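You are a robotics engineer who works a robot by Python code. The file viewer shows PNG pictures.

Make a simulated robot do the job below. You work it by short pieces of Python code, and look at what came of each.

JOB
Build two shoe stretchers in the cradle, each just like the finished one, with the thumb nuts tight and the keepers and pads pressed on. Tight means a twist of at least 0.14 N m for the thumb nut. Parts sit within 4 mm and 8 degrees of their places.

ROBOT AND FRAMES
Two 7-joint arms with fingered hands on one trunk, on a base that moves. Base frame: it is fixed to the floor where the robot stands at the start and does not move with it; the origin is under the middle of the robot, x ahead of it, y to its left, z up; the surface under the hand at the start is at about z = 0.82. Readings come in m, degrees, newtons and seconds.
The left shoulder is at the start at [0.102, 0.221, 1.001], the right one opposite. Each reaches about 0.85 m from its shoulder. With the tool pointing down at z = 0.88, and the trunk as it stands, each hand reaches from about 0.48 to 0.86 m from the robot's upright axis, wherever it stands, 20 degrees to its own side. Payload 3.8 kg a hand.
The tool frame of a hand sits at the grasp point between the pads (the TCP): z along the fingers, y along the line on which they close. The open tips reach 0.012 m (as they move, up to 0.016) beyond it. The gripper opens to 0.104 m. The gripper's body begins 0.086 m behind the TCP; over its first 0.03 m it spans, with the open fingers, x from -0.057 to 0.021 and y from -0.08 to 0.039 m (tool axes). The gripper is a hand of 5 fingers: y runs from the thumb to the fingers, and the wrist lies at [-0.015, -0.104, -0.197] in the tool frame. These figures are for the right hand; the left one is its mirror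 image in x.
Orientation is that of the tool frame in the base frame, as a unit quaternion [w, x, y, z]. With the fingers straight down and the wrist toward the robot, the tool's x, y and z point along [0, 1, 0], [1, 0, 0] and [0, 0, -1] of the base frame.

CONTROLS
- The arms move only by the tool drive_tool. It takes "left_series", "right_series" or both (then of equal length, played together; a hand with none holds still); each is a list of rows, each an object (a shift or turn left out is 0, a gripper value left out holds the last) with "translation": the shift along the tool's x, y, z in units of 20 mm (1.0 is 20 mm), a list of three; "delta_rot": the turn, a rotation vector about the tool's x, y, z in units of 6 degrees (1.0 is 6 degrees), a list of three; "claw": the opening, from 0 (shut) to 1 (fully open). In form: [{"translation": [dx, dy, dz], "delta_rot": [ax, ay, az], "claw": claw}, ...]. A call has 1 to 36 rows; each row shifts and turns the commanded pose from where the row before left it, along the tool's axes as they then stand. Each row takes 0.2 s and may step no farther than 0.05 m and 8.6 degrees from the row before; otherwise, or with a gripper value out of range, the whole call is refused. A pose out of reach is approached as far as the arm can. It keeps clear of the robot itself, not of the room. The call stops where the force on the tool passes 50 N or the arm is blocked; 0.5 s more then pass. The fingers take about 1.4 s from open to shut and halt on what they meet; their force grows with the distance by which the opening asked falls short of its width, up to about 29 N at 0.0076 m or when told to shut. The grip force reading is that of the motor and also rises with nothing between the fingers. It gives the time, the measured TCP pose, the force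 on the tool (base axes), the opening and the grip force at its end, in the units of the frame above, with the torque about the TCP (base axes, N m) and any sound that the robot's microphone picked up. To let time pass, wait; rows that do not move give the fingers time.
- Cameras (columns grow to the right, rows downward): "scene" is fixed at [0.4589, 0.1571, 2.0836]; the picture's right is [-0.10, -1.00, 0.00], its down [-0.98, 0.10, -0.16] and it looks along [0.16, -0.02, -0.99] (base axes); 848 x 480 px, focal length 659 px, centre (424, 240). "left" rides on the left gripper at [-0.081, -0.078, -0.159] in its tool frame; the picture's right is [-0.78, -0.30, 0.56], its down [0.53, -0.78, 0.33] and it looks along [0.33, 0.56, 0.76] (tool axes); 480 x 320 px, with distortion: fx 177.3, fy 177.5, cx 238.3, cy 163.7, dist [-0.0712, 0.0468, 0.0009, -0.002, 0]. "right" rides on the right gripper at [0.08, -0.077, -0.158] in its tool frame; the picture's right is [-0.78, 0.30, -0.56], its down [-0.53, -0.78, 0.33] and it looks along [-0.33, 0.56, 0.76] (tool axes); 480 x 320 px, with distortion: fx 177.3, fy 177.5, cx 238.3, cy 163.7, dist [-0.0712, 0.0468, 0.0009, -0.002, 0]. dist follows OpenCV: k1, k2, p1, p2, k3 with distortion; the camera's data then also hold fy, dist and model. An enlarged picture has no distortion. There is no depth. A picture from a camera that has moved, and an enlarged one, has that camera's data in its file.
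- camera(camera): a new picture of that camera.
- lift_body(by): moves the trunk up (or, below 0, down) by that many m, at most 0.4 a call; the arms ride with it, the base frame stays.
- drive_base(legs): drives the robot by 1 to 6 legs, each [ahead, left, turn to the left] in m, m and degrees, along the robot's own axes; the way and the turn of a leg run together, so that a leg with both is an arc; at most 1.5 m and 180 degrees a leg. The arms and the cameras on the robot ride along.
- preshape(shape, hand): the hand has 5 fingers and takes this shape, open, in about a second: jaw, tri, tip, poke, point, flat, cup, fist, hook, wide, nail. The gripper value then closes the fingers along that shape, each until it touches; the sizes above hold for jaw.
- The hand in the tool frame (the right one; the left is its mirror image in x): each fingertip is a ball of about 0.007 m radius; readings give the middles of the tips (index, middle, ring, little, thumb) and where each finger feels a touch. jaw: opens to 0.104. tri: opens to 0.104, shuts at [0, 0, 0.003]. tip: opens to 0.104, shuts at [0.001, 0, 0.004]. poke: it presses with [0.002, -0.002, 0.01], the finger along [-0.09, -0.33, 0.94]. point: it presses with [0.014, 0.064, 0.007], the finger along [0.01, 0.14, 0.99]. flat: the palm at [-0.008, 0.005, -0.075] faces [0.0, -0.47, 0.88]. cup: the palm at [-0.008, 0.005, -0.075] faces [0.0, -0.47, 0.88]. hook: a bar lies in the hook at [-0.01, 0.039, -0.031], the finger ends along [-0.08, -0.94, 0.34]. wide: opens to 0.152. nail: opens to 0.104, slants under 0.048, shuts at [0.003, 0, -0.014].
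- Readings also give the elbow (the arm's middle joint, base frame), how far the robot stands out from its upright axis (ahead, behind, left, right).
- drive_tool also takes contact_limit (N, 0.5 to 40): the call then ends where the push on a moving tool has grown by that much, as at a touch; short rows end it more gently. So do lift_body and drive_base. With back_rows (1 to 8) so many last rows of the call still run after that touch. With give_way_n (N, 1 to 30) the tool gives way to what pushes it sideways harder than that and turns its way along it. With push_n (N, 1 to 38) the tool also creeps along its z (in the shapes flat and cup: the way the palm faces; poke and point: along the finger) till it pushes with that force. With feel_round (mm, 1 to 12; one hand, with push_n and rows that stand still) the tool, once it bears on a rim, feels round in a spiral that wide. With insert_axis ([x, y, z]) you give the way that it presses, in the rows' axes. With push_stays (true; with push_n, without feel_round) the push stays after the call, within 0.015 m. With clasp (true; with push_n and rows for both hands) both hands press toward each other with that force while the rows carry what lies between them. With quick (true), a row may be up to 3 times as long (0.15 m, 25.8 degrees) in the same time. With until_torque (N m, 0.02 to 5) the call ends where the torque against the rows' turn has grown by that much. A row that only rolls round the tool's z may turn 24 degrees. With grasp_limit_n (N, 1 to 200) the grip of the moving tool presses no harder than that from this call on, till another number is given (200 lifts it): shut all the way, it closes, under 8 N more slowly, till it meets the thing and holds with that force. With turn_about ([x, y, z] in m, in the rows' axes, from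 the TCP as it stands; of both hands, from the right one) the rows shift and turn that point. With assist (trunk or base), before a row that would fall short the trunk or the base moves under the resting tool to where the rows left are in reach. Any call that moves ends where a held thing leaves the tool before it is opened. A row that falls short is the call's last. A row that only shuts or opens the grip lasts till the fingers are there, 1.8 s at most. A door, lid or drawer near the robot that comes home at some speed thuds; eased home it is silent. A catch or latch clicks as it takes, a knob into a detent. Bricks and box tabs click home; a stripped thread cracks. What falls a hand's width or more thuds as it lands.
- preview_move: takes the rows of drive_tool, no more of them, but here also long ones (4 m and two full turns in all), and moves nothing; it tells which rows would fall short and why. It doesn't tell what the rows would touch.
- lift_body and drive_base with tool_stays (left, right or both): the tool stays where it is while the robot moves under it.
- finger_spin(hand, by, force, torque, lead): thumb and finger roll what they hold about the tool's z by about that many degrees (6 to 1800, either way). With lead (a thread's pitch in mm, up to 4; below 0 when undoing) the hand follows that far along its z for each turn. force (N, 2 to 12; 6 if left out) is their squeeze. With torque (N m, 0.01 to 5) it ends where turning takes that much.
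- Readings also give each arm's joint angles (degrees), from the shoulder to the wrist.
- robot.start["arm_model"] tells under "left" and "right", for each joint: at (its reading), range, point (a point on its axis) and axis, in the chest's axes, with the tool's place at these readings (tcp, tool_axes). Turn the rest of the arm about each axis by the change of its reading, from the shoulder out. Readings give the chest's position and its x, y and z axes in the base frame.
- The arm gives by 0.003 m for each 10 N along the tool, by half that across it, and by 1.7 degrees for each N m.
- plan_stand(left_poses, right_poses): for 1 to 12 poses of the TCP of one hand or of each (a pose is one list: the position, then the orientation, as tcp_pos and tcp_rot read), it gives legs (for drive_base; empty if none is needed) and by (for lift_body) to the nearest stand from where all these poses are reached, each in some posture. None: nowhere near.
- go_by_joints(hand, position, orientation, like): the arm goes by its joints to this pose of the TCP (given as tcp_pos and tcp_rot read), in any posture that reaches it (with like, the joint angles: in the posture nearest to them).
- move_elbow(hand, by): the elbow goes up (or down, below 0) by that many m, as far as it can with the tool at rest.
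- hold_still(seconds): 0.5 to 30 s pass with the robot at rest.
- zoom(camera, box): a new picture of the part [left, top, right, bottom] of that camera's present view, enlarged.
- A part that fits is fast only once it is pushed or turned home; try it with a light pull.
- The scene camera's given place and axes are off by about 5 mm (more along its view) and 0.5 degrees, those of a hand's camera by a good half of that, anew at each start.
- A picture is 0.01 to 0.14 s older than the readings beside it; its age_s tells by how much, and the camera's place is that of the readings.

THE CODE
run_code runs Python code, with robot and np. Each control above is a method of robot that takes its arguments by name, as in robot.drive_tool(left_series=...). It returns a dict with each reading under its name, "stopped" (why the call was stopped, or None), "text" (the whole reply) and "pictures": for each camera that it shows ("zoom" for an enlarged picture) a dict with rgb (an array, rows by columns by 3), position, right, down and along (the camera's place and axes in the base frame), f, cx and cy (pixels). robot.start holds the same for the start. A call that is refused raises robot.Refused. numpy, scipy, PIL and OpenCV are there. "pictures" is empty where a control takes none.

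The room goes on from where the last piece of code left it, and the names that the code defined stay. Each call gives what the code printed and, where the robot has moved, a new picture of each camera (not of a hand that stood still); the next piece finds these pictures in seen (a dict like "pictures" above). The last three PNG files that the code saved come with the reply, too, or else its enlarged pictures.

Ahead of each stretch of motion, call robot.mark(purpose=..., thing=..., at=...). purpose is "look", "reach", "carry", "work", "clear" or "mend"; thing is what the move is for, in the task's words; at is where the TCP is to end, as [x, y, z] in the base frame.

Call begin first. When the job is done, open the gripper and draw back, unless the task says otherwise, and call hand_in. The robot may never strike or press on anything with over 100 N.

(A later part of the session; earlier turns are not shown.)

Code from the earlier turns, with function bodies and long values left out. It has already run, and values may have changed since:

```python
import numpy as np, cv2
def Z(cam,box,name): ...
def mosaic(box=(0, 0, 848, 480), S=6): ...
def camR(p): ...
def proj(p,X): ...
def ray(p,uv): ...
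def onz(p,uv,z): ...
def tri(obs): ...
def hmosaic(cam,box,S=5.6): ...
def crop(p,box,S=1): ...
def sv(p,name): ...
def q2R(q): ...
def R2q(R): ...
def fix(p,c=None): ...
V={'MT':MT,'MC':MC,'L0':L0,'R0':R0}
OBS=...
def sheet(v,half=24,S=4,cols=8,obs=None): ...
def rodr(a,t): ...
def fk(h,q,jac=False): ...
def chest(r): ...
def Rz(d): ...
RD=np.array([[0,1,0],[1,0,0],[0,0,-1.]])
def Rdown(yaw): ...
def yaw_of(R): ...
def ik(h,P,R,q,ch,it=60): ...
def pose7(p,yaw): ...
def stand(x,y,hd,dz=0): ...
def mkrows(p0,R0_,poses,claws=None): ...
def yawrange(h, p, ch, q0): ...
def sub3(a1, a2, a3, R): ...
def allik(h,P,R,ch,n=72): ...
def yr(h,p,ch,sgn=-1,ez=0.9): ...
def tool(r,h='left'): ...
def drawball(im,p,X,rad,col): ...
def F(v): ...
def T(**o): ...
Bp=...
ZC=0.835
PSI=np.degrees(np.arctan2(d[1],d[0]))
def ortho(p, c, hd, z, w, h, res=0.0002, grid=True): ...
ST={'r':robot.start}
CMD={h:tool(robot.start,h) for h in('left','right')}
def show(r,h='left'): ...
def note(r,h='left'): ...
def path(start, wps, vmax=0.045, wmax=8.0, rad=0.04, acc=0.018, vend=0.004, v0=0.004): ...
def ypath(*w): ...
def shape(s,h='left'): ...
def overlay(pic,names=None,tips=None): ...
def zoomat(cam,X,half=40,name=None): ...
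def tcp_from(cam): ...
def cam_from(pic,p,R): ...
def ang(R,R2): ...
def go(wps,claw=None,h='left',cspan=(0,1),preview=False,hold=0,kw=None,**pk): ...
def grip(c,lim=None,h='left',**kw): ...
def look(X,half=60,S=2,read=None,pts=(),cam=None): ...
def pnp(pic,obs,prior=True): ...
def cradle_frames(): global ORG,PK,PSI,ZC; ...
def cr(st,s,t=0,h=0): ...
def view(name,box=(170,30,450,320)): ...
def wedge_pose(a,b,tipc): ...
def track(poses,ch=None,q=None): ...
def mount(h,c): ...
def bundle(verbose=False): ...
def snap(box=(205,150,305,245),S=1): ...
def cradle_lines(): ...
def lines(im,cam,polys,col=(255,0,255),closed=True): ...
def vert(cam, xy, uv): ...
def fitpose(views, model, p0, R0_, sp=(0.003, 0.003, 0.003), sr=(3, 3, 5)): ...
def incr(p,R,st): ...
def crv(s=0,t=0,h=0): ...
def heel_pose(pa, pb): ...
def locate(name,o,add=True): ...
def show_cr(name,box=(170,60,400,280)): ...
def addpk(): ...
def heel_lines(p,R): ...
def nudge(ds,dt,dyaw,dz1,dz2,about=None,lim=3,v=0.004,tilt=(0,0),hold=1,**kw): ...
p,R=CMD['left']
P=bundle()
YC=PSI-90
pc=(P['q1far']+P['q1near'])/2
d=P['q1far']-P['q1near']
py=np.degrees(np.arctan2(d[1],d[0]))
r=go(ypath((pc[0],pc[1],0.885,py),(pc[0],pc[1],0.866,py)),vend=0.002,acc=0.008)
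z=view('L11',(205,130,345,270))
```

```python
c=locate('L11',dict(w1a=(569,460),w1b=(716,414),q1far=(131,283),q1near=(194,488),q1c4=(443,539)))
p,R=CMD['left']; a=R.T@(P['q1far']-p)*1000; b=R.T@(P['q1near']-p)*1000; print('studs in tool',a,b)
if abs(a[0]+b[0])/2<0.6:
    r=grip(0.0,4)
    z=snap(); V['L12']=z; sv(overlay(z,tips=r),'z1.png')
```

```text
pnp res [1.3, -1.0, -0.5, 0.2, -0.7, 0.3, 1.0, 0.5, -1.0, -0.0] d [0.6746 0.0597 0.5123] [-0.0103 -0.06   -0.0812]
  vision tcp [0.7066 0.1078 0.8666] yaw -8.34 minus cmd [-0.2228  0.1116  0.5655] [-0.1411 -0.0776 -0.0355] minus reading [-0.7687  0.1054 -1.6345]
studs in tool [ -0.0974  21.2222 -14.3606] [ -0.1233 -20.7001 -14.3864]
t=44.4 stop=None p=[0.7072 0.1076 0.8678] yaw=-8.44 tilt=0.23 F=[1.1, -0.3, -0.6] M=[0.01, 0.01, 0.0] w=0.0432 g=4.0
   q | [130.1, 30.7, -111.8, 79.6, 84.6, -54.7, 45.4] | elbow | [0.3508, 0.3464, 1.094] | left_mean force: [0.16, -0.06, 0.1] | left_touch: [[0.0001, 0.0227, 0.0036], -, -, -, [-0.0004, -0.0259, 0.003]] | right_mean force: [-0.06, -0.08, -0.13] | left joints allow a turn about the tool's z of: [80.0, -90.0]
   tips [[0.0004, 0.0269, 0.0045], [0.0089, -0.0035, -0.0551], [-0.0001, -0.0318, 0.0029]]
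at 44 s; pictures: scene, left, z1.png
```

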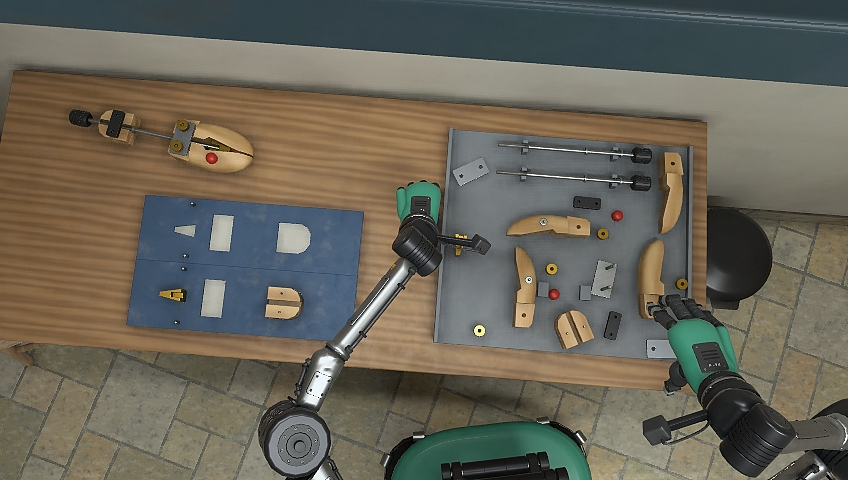

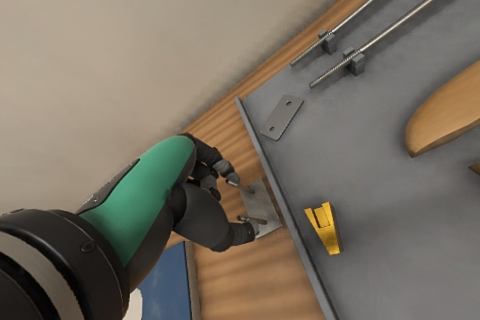

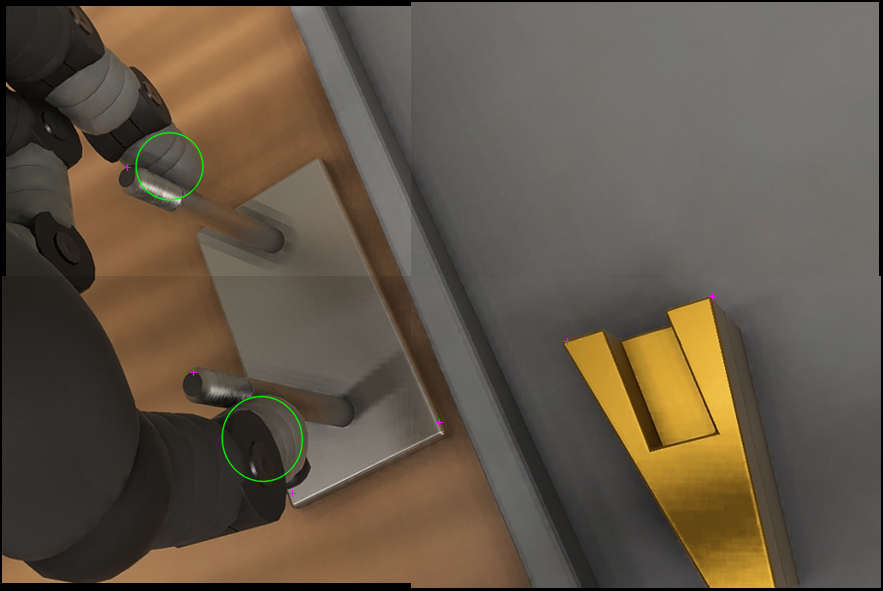

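```python
p,R=CMD['left']
r=go([(p+[0,0,.004],R)],hold=6)
print(np.array(r['left_fingertips'])[[0,4]])
z=snap(); V['L13']=z
sv(np.hstack([V['L12']['rgb'][:,:520],z['rgb'][:,:520]]),'z1.png')
```

```text
t=45.9 stop=None p=[0.7063 0.1072 0.8715] yaw=-8.44 tilt=0.23 F=[0.4, -0.2, -0.4] M=[0.01, 0.0, 0.0] w=0.0432 g=3.7
   q | [130.3, 30.7, -111.5, 79.5, 84.9, -55.1, 45.1] | elbow | [0.3527, 0.3459, 1.0907] | left_mean force: [-0.04, 0.06, -1.23] | left_touch: [[0.0, 0.0213, 0.0043], -, -, -, [0.0003, -0.0261, 0.0026]] | right_mean force: [0.02, 0.02, -0.12] | left joints allow a turn about the tool's z of: [80.0, -90.0]
   rows 7 err mm [-0.3313 -0.6054  0.9345] deg [-0.0323 -0.0724 -0.0945]
[[ 0.0004  0.0269  0.0045]
 [-0.0001 -0.0318  0.0029]]
at 46 s; pictures: scene, left, z1.png
```

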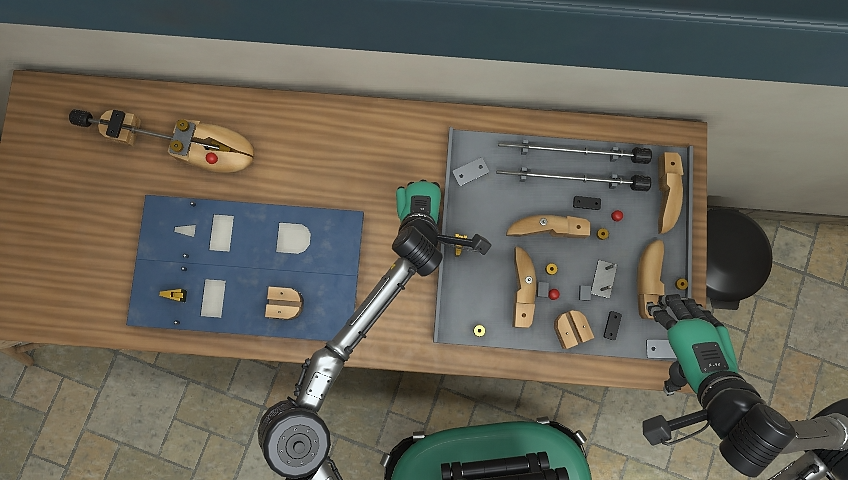

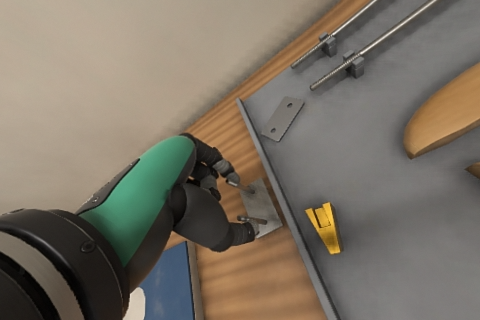

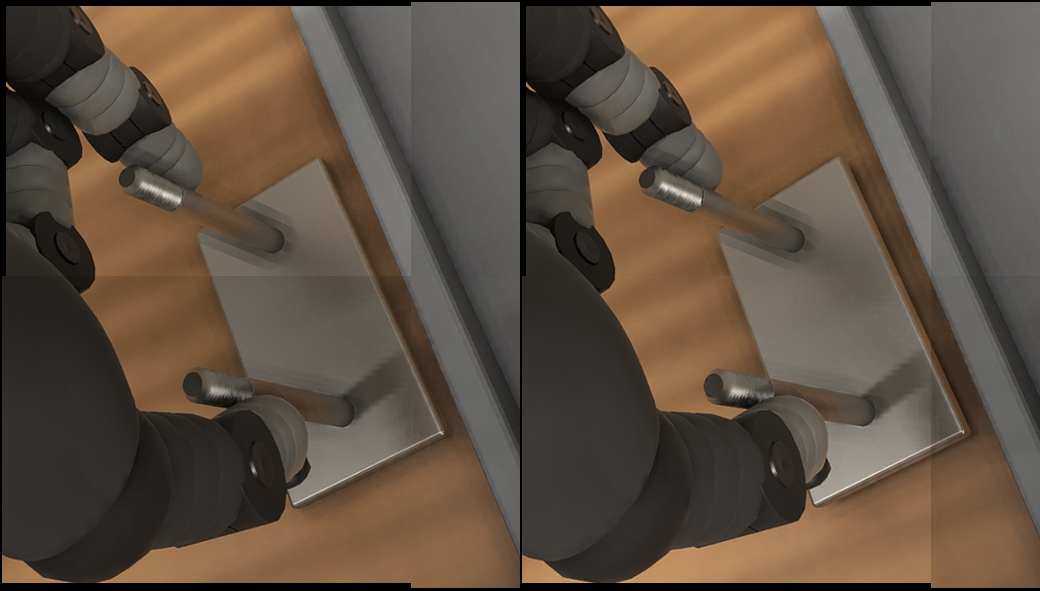

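```python
p,R=CMD['left']; zc=45.6+7
w=[(np.array([p[0]-.002,p[1]+.03,ZC+zc/1000]),Rdown(py)),(cr('N',-190,-84,zc),Rdown(YC)),(cr('N',-70,-80,zc),Rdown(YC)),(cr('N',0,-2.2,zc-1),Rdown(YC))]
robot.mark(purpose='carry',thing='stud plate of the first stretcher',at=[float(v) for v in cr('N',0,-2,43)])
r=go(w,vmax=0.03,acc=0.007,vend=0.002,v0=0.002,rad=0.035)
z=show_cr('L14',(190,110,330,270))
zs=zoomat('scene',cr('N',0,0,10),35); V['S14']=zs; sv(lines(zs['rgb'].copy(),fix(zs),cradle_lines()),'z2.png')
```

```text
t=50.3 stop=None p=[0.5928 0.5257 0.8894] yaw=-10.55 tilt=0.26 F=[-0.1, -0.4, -1.0] M=[0.0, -0.01, 0.0] w=0.043 g=4.1
   q | [132.4, 80.3, -103.8, 76.1, 101.5, -64.8, -16.3] | elbow | [0.1741, 0.5059, 1.0289] | left_touch: [[0.0005, 0.0219, 0.0032], -, -, -, [0.0009, -0.0254, 0.0029]] | left joints allow a turn about the tool's z of: [50.0, -150.0]
   rows 20 err mm [-1.2315  0.7879 -1.4976] deg [-0.0582  0.2496  0.0866]
at 50 s; pictures: scene, left, z1.png, z2.png
```

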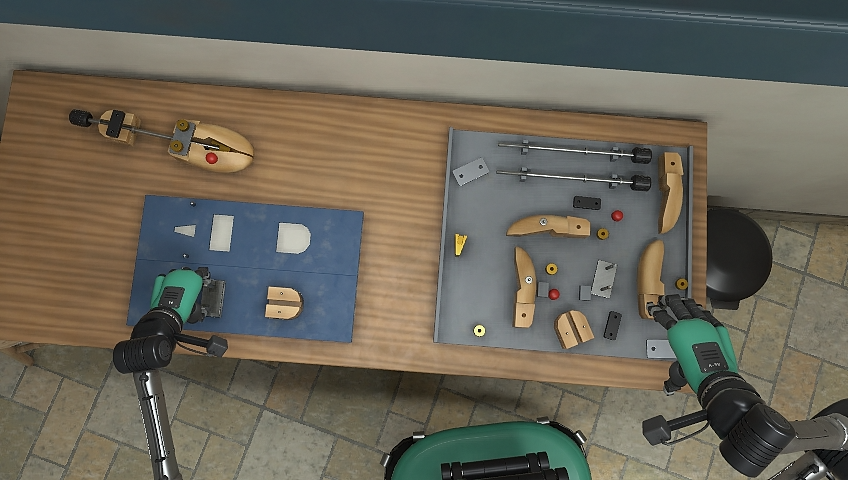

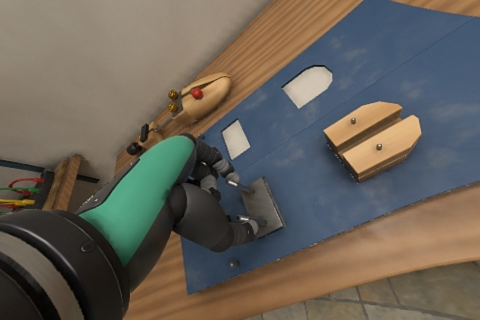

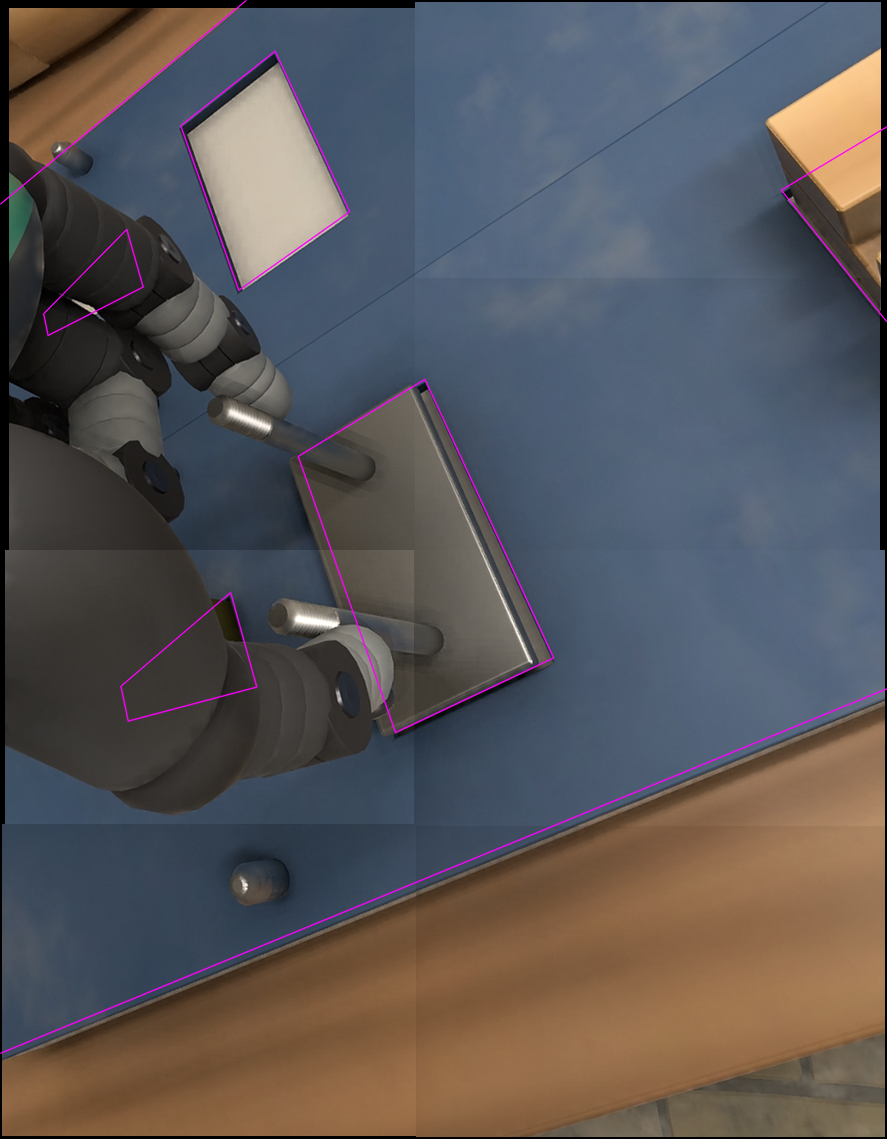

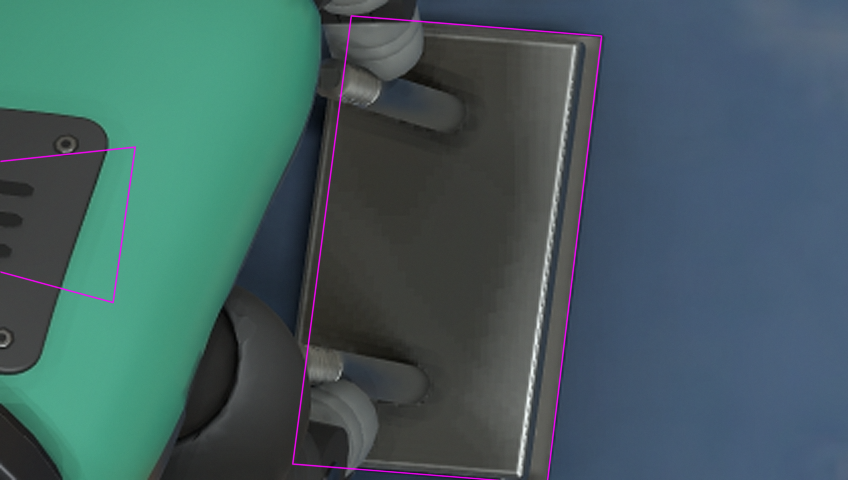

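```python
c=locate('L14',dict(Fp0=(179,127),Fp1=(274,53),Fp2=(347,215),Fp3=(238,293),pkN2=(424,381),pkN4=(551,660),post3=(241,885),post0=(58,150),Nh0=(780,191)))
PM=dict(sr=(0,-21,57),sl=(0,21,57),rr=(-18.2,-33,0),rl=(-18.2,33,0),fr=(18.2,-33,0),fl=(18.2,33,0))
pT,RT=CMD['left']
pp_,Rp=fitpose([(c,dict(sr=(215,409),sl=(277,614),rr=(413,389),rl=(530,660),fr=(292,462),fl=(384,733))),(fix(V['S14']),dict(rr=(575,45),rl=(520,474)))],PM,pT+crv(0,2.2,-42.6),Rz(PSI),sp=(.003,.003,.001))
print(incr(pp_,Rp,'N'),incr(pT,RT@RD.T@Rz(90),'N'))
```

```text
pnp res [0.0, 1.7, -0.1, -0.1, 0.3, -0.4, 0.1, -0.4, 0.4, 0.5, 1.6, 0.6, -0.8, -1.4, -1.1, -1.9, -0.4, 0.7] d [ 0.5686 -0.2116  0.3819] [ 0.1089 -0.048   0.1769]
  vision tcp [0.5922 0.5254 0.8893] yaw -10.58 minus cmd [-1.8051  0.444  -1.6367] [0.1137 0.2708 0.052 ] minus reading [-0.5735 -0.3439 -0.139 ]
fit res [0.0, -0.1, 0.3, 0.0, -3.1, -0.5, -0.4, -0.8, 0.1, 1.2, -0.1, -2.5, 0.4, 2.1, -0.2, 0.5]
  shift [ 1.2656  0.6125 -2.0024] turn [-1.3425  0.9316 -0.1341] sd [0.16 0.14 0.37] [0.18 0.19 0.15]
(array([0.94, 0.73, 5.36]), array([ 0.67,  1.49, -0.13])) (array([ 0.1 , -0.34, 49.96]), array([ 0.29, -0.06,  0.05]))
at 50 s; pictures: none, as the robot has not moved
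```

```python
r=nudge(-0.8,-0.6,0.1,0.8,6.0,lim=3,v=0.002,hold=2)
def plate_lines(p,R): return [[p+R@np.array(PM[k])/1000 for k in('rr','rl','fl','fr')]]+[[p+R@np.array(PM[k])/1000,p+R@(np.array(PM[k])-[0,0,57])/1000] for k in('sl','sr')]
z=snap(); zs=zoomat('scene',cr('N',0,0,10),38)
sv(np.hstack([z['rgb'][:480,:600],lines(zs['rgb'].copy(),fix(zs),plate_lines(cr('N',0,0,0),Rz(PSI)),(0,255,0))]),'z1.png')
```

```text
t=51.7 stop=None p=[0.5936 0.5253 0.8855] yaw=-10.46 tilt=0.11 F=[-1.3, 0.7, 0.9] M=[-0.01, -0.06, 0.03] w=0.043 g=4.1
   q | [131.7, 80.3, -103.9, 76.3, 101.5, -64.0, -16.3] | elbow | [0.1778, 0.5023, 1.0296] | left_mean force: [-0.87, 0.68, 1.33] | left_touch: [[0.0002, 0.0226, 0.0041], -, -, -, [0.0014, -0.0263, 0.0022]] | right_mean force: [0.17, 0.39, 0.02] | left joints allow a turn about the tool's z of: [50.0, -150.0]
   rows 6 err mm [0.9315 0.8409 2.239 ] deg [-0.1863 -0.183   0.0229]
   tcp in cradle [ 0.3016 -1.7043 46.2024]
at 52 s; pictures: scene, left, z1.png
```

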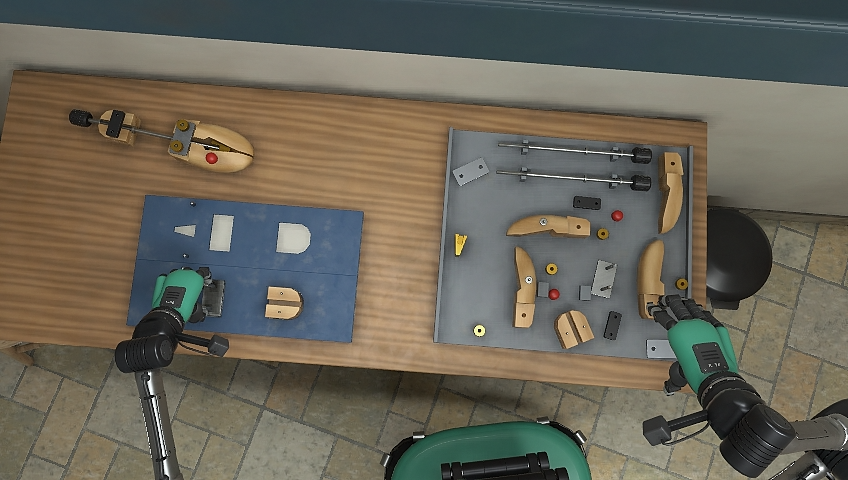

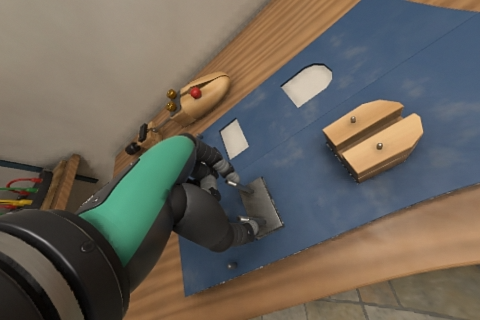

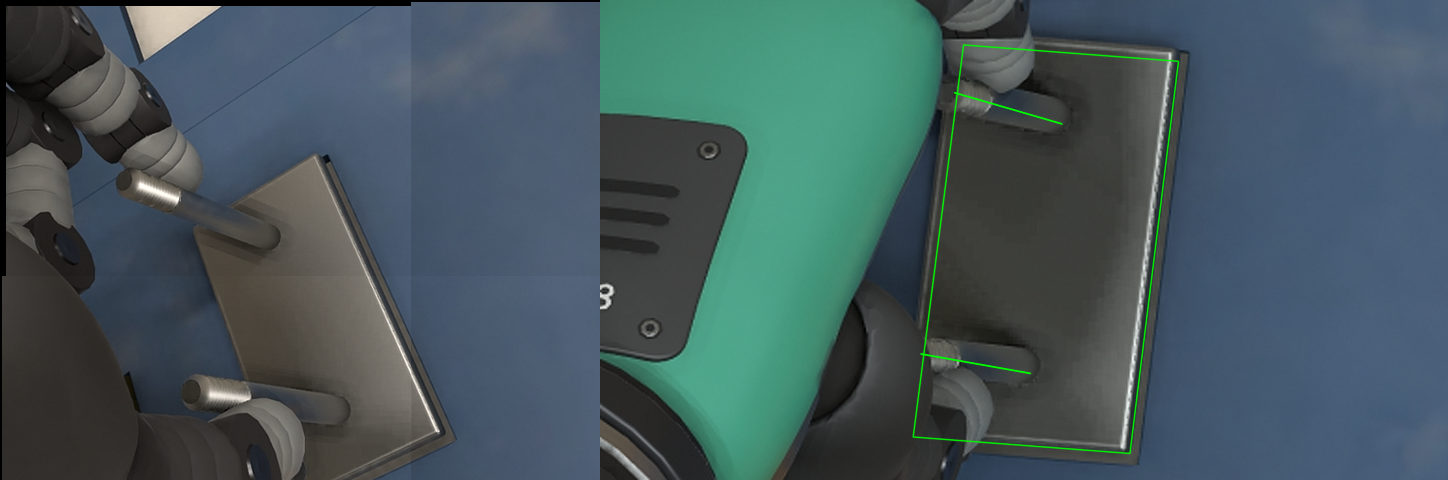

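```python
r=nudge(-0.4,1.4,0.0,-0.8,1.2,lim=0,v=0.0012,hold=1)
z=snap(); zs=zoomat('scene',cr('N',0,0,10),38)
sv(np.hstack([z['rgb'][:480,:600],lines(zs['rgb'].copy(),fix(zs),plate_lines(cr('N',0,0,0),Rz(PSI)),(0,255,0))]),'z1.png')
```

```text
t=52.8 stop=None p=[0.5922 0.5252 0.8834] yaw=-10.39 tilt=0.11 F=[-0.4, 0.4, 1.2] M=[-0.02, -0.05, -0.04] w=0.043 g=4.3
   q | [131.7, 80.8, -103.9, 77.0, 101.2, -63.8, -16.0] | elbow | [0.1713, 0.5075, 1.0251] | left_touch: [[0.0001, 0.022, 0.0046], -, -, -, [0.0007, -0.026, 0.0025]] | left joints allow a turn about the tool's z of: [50.0, -150.0]
   rows 5 err mm [0.9813 0.8756 1.339 ] deg [-0.1862 -0.183   0.0962]
   tcp in cradle [-0.0551 -0.3468 44.1024]
at 53 s; pictures: scene, z1.png
```

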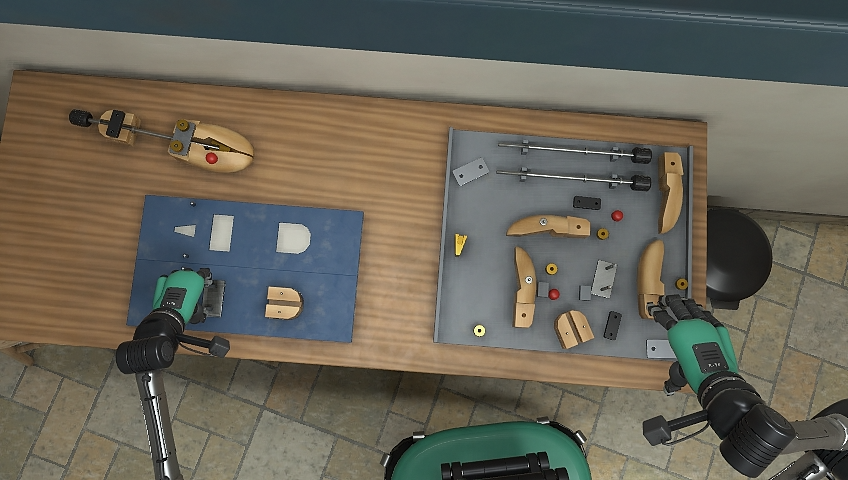

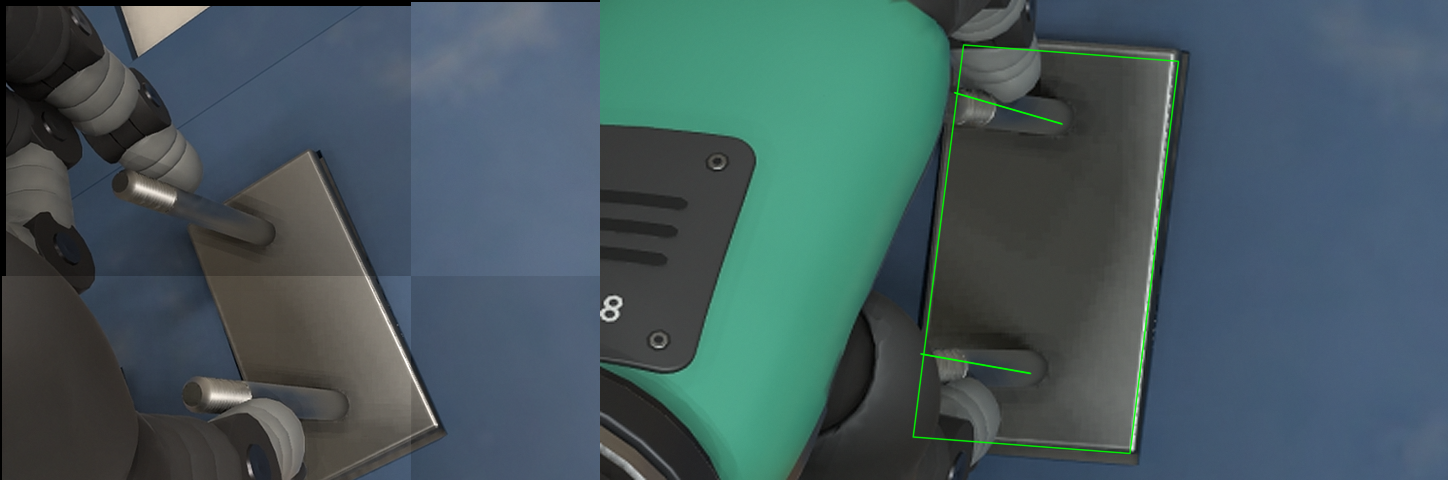

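```python
p,R=CMD['left']
r=go([(p+crv(0,0,2.2),R),(p+crv(0,1.3,2.2),R)],vmax=0.0015,rad=0.0005,hold=1)
z=show_cr('L15',(190,110,330,270)); zs=zoomat('scene',cr('N',0,0,10),38); V['S15']=zs
sv(lines(zs['rgb'].copy(),fix(zs),plate_lines(cr('N',0,0,0),Rz(PSI)),(0,255,0)),'z2.png')
```

```text
t=53.7 stop=None p=[0.5918 0.5255 0.8838] yaw=-10.55 tilt=0.41 F=[0.8, 0.1, -1.3] M=[-0.01, 0.02, -0.03] w=0.0431 g=3.9
   q | [131.7, 80.8, -103.7, 77.0, 101.2, -64.1, -16.0] | elbow | [0.1731, 0.5027, 1.0278] | left_touch: [[0.0001, 0.0222, 0.0037], -, -, -, [-0.0003, -0.0265, 0.0032]] | left joints allow a turn about the tool's z of: [50.0, -150.0]
   rows 4 err mm [ 1.859   0.9357 -0.461 ] deg [-0.1569  0.1399 -0.065 ]
at 54 s; pictures: scene, z1.png, z2.png
```

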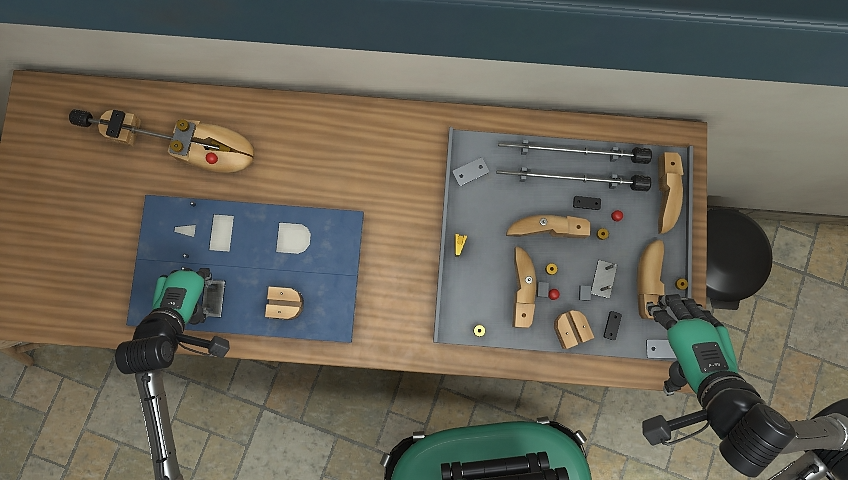

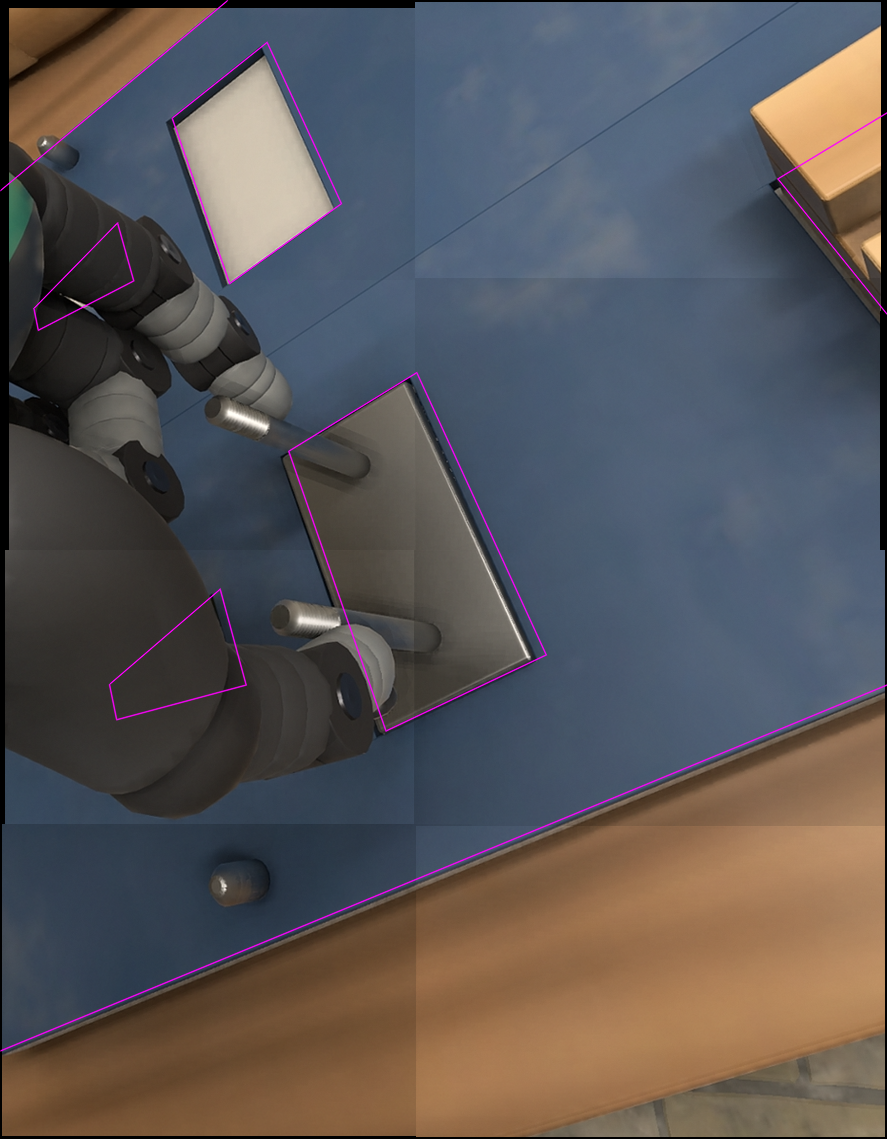

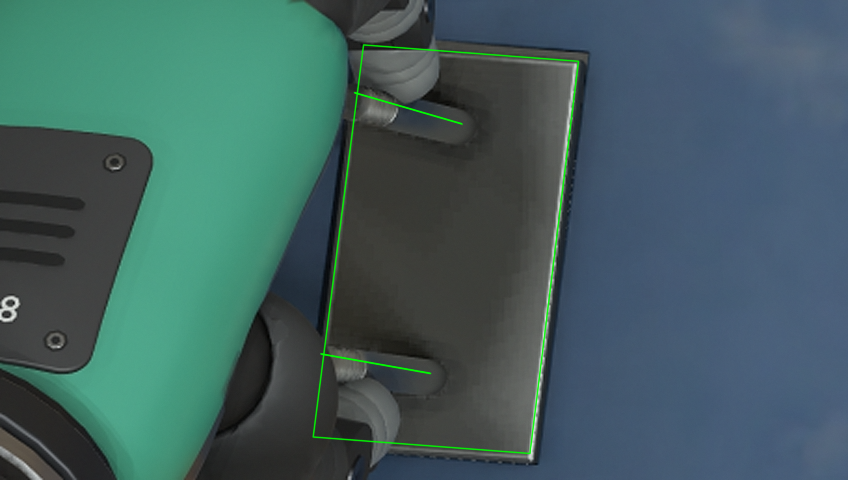

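```python
c=locate('L15',dict(Fp0=(166,122),Fp1=(261,48),Fp2=(334,208),Fp3=(224,286),post3=(219,886),post0=(44,143),Nh0=(769,184)))
pT,RT=CMD['left']
zr=zoomat('right',pT+[0,0,.03],30); zs=zoomat('scene',pT+[-.01,0,.02],50)
# side view in the tool's y-z plane
def toolplane(pic,pT,RT,x=0,res=0.00015,w=.15,h=.11):
    a=(np.arange(int(w/res))+.5)*res-w/2; b=(np.arange(int(h/res))+.5)*res-h+0.02
    A,B=np.meshgrid(a,b); X=np.stack([0*A+x,A,B],-1)@RT.T+pT
    uv=(proj(pic,X)-.5).astype(np.float32); im=cv2.remap(pic['rgb'],uv[...,0],uv[...,1],cv2.INTER_CUBIC)
    for i in range(-7,8):
        for j in range(-9,2): cv2.drawMarker(im,(int((i*.01+w/2)/res),int((j*.01+h-.02)/res)),(255,0,255) if (i==0 or j==0) else (0,255,255),cv2.MARKER_CROSS,6,1)
    return im
sv(toolplane(fix(zr),pT,RT),'z1.png'); sv(np.hstack([crop(zr,(0,0,480,320),1.5)['rgb'],zs['rgb']]),'z2.png')
```

```text
pnp res [0.3, 0.4, 0.7, -2.2, -0.2, 0.4, -0.2, 1.4, 0.4, -0.2, -0.6, -1.0, -0.2, 0.2] d [ 1.727  -0.5369  0.0838] [0.1304 0.0174 0.0159]
  vision tcp [0.5915 0.5242 0.8841] yaw -10.50 minus cmd [ 1.5578 -0.3581 -0.1468] [-0.0976 -0.0476 -0.0183] minus reading [-0.3012 -1.2938  0.3142]
at 54 s; pictures: z1.png, z2.png
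```

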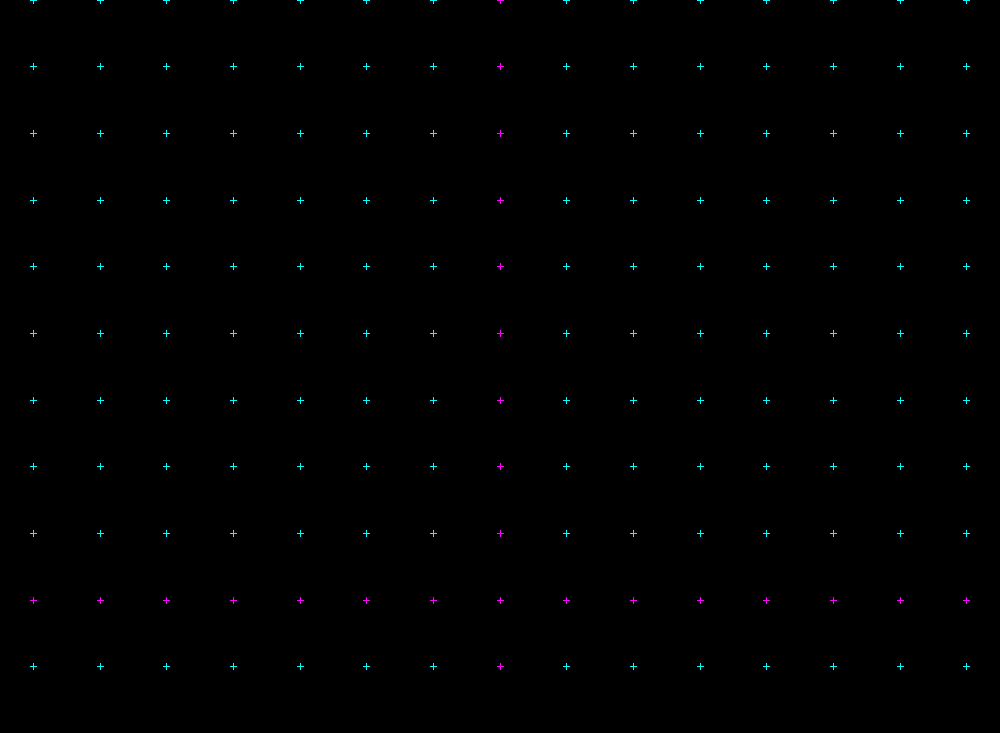

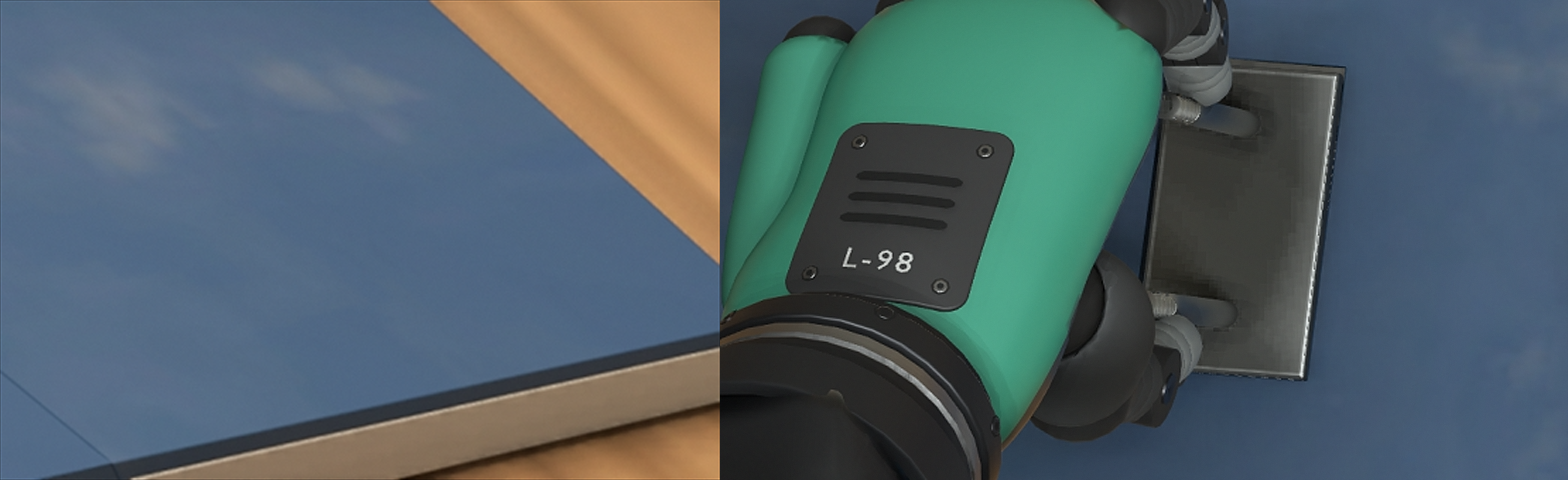

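```python
for nm,a,b in(('thumb joint cap',(347,692),(447,387)),('index last joint cap',(240,321),(504,42)),('index mid joint cap',(167,247),(487,8))):
    X,e=tri([(c,a),(fix(zs),b)]); print(nm,RT.T@(X-pT)*1000,np.array(e)*1000)
print(ST['r']['left_fingertips'])
# same joints from the earlier views at a small opening (hand camera L3 and right camera R1)
p3,R3=tcp_from(F('L3'))
for nm,a,b in(('thumb cap',(434,1046),(258,185)),('index last',(387,853),(345,160)),('index mid',(313,771),(372,100))):
    X,e=tri([(F('L3'),a),(F('R1'),b)]); print(nm,R3.T@(X-p3)*1000,np.array(e)*1000)
sv(crop(F('R1'),(150,0,420,260),3),'z1.png')
```

```text
thumb joint cap [ -8.0992 -39.3583 -17.4049] [0.0367 0.0367]
index last joint cap [ -9.6365  33.8096 -13.297 ] [0.012 0.012]
index mid joint cap [-12.8853  38.5513 -37.528 ] [0.0948 0.0948]
[[0.0004, 0.0269, 0.0045], [0.0089, -0.0035, -0.0551], [0.0247, -0.0045, -0.0631], [0.0358, -0.0062, -0.0679], [-0.0001, -0.0329, 0.0033]]
thumb cap [ -9.1008 -22.2944 -17.3652] [0.165 0.165]
index last [-12.371   15.5979 -14.6337] [0.848 0.848]
index mid [-23.4917  11.5156 -51.7249] [0.9503 0.9503]
at 54 s; pictures: z1.png
```

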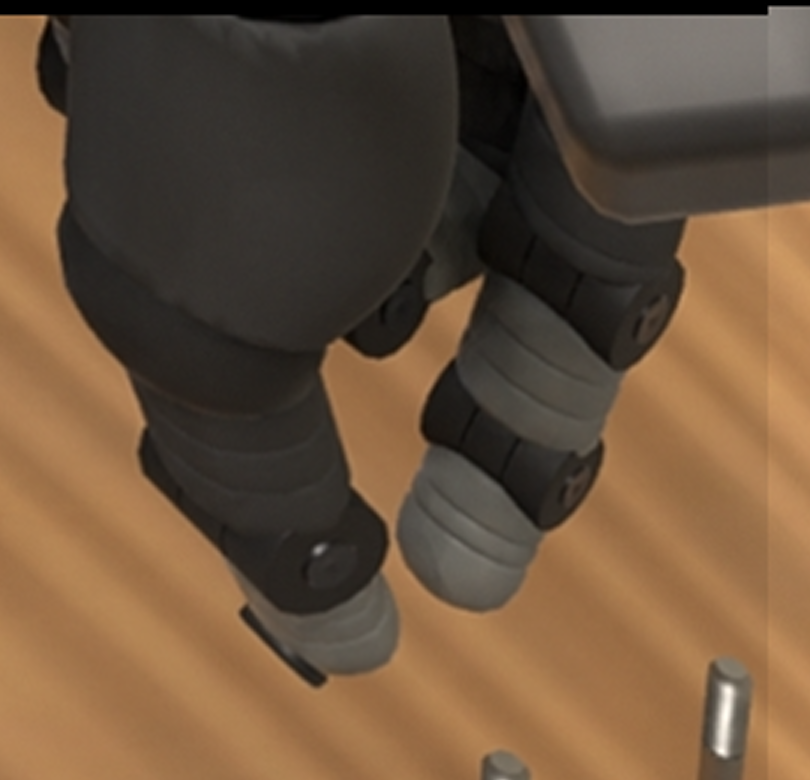

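```python
r=nudge(0,-0.4,0,1.3,0,lim=0,v=0.0015,hold=0)
robot.mark(purpose='clear',thing='stud plate of the first stretcher',at=[float(v) for v in cr('N',-50,0,105)])
r=grip(0.58)
p,R=CMD['left']
r=go([(p+crv(0,0,35),R),(p+crv(-50,0,62),Rdown(YC-5))],rad=0.02)
for k,uv in dict(rit=(283,1055),neck=(428,905),sht=(521,825),notch=(587,839),bend=(809,550),oft=(590,1125)).items(): Bp[k]['L7']=uv
Bx={k:T(**o) for k,o in Bp.items()}
d=Bx['sht'][0]-Bx['rit'][0]; aB=np.degrees(np.arctan2(d[1],d[0])); print('B heading',aB,P['Bhole'])
for k,(X,e) in Bx.items(): print(k,np.round((Rz(-aB)@(X-P['Bhole']))*1000,1),round(e,2))
print('stud',Rz(-aB)@(P['Bstud']-P['Bhole'])*1000)
z=view('L16',(190,110,330,270)); sv(lines(lines(z['rgb'].copy(),fix(z),cradle_lines()),fix(z),plate_lines(cr('N',0,0,0),Rz(PSI)),(0,255,0)),'z1.png')
```

```text
t=54.2 stop=None p=[0.5925 0.5248 0.8844] yaw=-10.55 tilt=0.26 F=[0.8, 0.3, -0.8] M=[0.01, -0.02, -0.02] w=0.0432 g=4.1
   q | [131.6, 80.9, -103.7, 77.1, 101.2, -64.0, -16.1] | elbow | [0.1731, 0.5027, 1.0278] | left_touch: [[0.0004, 0.0215, 0.0038], -, -, -, [0.0002, -0.0266, 0.0017]] | left joints allow a turn about the tool's z of: [50.0, -150.0]
   rows 1 err mm [0.6081 0.6676 1.5858] deg [-0.0741  0.0261 -0.0468]
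   tcp in cradle [-0.3929 -0.7155 45.1024]
t=55.7 stop=None p=[0.5921 0.5249 0.8846] yaw=-10.39 tilt=0.41 F=[-0.1, 0.1, -0.7] M=[-0.01, -0.03, -0.02] w=0.0616 g=0.1
   q | [131.7, 80.9, -103.7, 77.1, 101.2, -64.1, -16.0] | elbow | [0.1731, 0.5027, 1.0278] | left_mean force: [0.25, -0.05, -0.45] | right_mean force: [0.06, -0.03, -0.23] | left joints allow a turn about the tool's z of: [50.0, -150.0]
   tips [[0.0, 0.037, 0.0034], [0.0092, -0.0036, -0.0483], [0.0008, -0.0385, 0.0031]]
t=57.2 stop=None p=[0.5825 0.4751 0.9457] yaw=-15.69 tilt=0.36 F=[0.4, -0.4, -0.3] M=[0.0, 0.02, 0.0] w=0.0618 g=0.0
   q | [135.3, 80.0, -97.8, 82.8, 100.2, -72.3, -12.7] | elbow | [0.1731, 0.5028, 1.0378] | left joints allow a turn about the tool's z of: [70.0, -150.0]
   rows 5 err mm [-0.1628  0.1085  0.8858] deg [ 0.1165 -0.3431 -0.0504]
B heading -10.44870085814592 [ 0.4956 -0.0462  0.8662]
rit [-21.6  14.6  -0.9] 0.18
rib [-21.4  14.5 -37.2] 0.22
c1 [-21.9  -9.7   0.4] 0.28
c2 [-13.9 -15.9  -0.6] 0.41
oft [ 21.4 -19.9  -0.9] 0.21
ift [21.7 14.2 -0.9] 0.54
neck [22.  14.7  7.8] 0.39
sht [42.1 14.6  4.8] 0.38
notch [49.1  7.2  2.9] 0.4
bend [106.3  18.3 -11.1] 0.6
shb [ 41.5  15.2 -33.2] 0.04
bendb [104.7  18.6 -35.7] 0.26
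tipb [130.3  18.4 -35.4] 0.05
stud [65.7502 -6.3264  7.1002]
at 57 s; pictures: scene, left, z1.png
```

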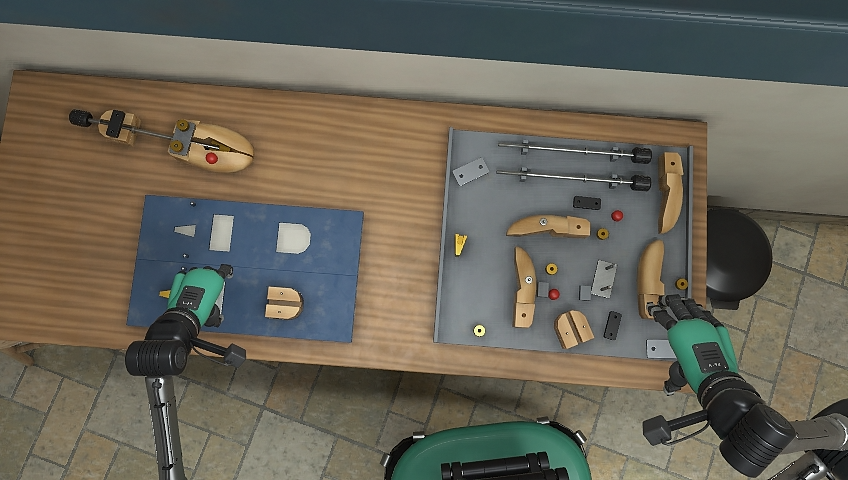

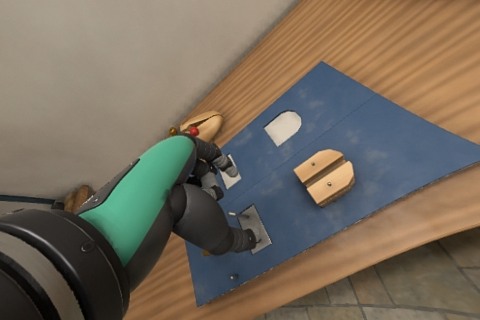

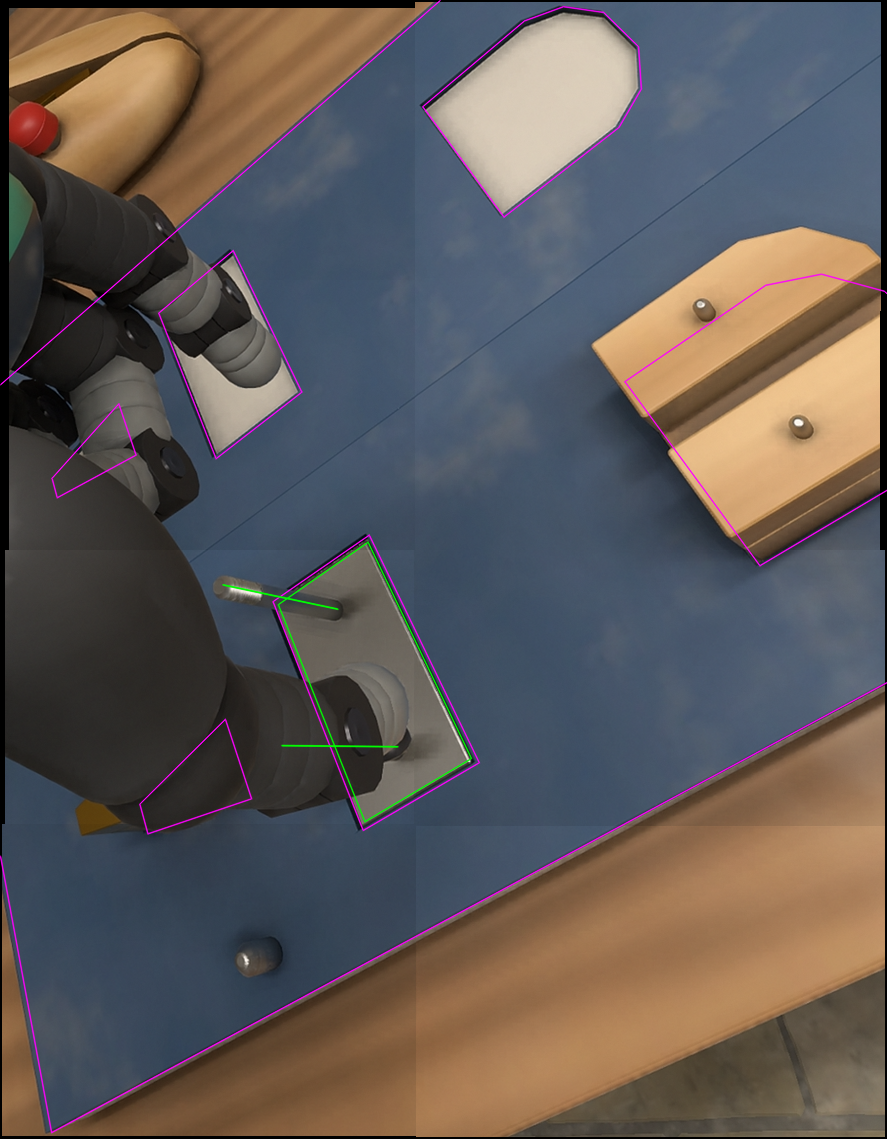

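```python
HALF=dict(hole=(0,0,0),rit=(-21.6,14.6,-.8),rib=(-21.5,14.6,-37.3),c1=(-21.8,-9.7,-.5),c2=(-13.9,-15.9,-.7),oft=(21.4,-20,-.8),ift=(21.7,14.4,-.8),neck=(22,14.7,7.8),sht=(42.1,14.7,4.8),notch=(49.1,7.2,2.9),bend=(106.3,18.4,-11.1),shb=(42,14.8,-37.3),bendb=(106,18.4,-37.3),tipb=(130.5,18.4,-37.3),stud=(65.8,-6.4,7.1))
def half_model(pad): return {k:(v[0],v[1]*(1 if pad else -1),v[2]) for k,v in HALF.items() if pad or k!='stud'}
def half_lines(p,R,pad):
    M={k:np.array(v)/1000 for k,v in half_model(pad).items()}; f=lambda k:p+R@M[k]; lo=lambda k:p+R@np.r_[M[k][:2],-.0373]
    t=np.linspace(0,2*np.pi,24); ring=np.c_[np.cos(t),np.sin(t),0*t]*.0039
    top=['rit','c1','c2','oft','ift']; inn=['rit','ift','neck','sht','notch','bend']
    return [[f(k) for k in top],[f(k) for k in inn]+[lo('tipb')]+[lo(k) for k in inn[::-1]],[lo(k) for k in top],p+ring@R.T]
gB=P['Bhole']+Rz(aB)@[0.0119,-0.003,-0.005]; yB=aB-96.5
w=ypath((gB[0]+.01,gB[1]+.03,0.935,yB),(gB[0],gB[1],0.892,yB))
go(w,preview=True,rad=0.03)
robot.mark(purpose='reach',thing='toe half with the pad stud, first stretcher',at=[float(v) for v in gB])
shape('tri')
r=go(w,claw=0.48,rad=0.03,hold=1,vend=0.002,acc=0.014)
z=view('L17',(190,110,330,270)); sv(lines(overlay(z,tips=r),fix(z),half_lines(P['Bhole'],Rz(aB),True),(0,255,0)),'z1.png')
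```

```text
15 rows: every row is in reach
t=58.1 stop=None p=[0.5819 0.4745 0.9454] yaw=-15.53 tilt=0.32 F=[0.7, 0.0, -0.3] M=[0.0, -0.01, 0.02] w=0.0951 g=0.1
   q | [135.2, 80.0, -97.8, 82.7, 100.4, -72.3, -12.8] | elbow | [0.1731, 0.5028, 1.0378]
[[-0.0076, 0.0569, 0.0031], [0.0089, 0.0549, 0.0044], [0.0246, -0.007, -0.0561], [0.0363, -0.008, -0.0618], [-0.0001, -0.0587, 0.0021]]
t=62.0 stop=None p=[ 0.5068 -0.0517  0.8959] yaw=-107.02 tilt=0.41 F=[-0.4, -0.3, -0.7] M=[0.03, 0.0, 0.01] w=0.0493 g=0.0
   q | [121.1, 25.3, -92.2, 86.7, 128.8, -68.0, -50.0] | elbow | [0.3706, 0.3201, 1.0627] | left joints allow a turn about the tool's z of: [90.0, -160.0]
   rows 17 err mm [ 0.0097 -0.3643  3.9   ] deg [-0.3738 -0.176  -0.0732]
at 62 s; pictures: scene, left, z1.png
```

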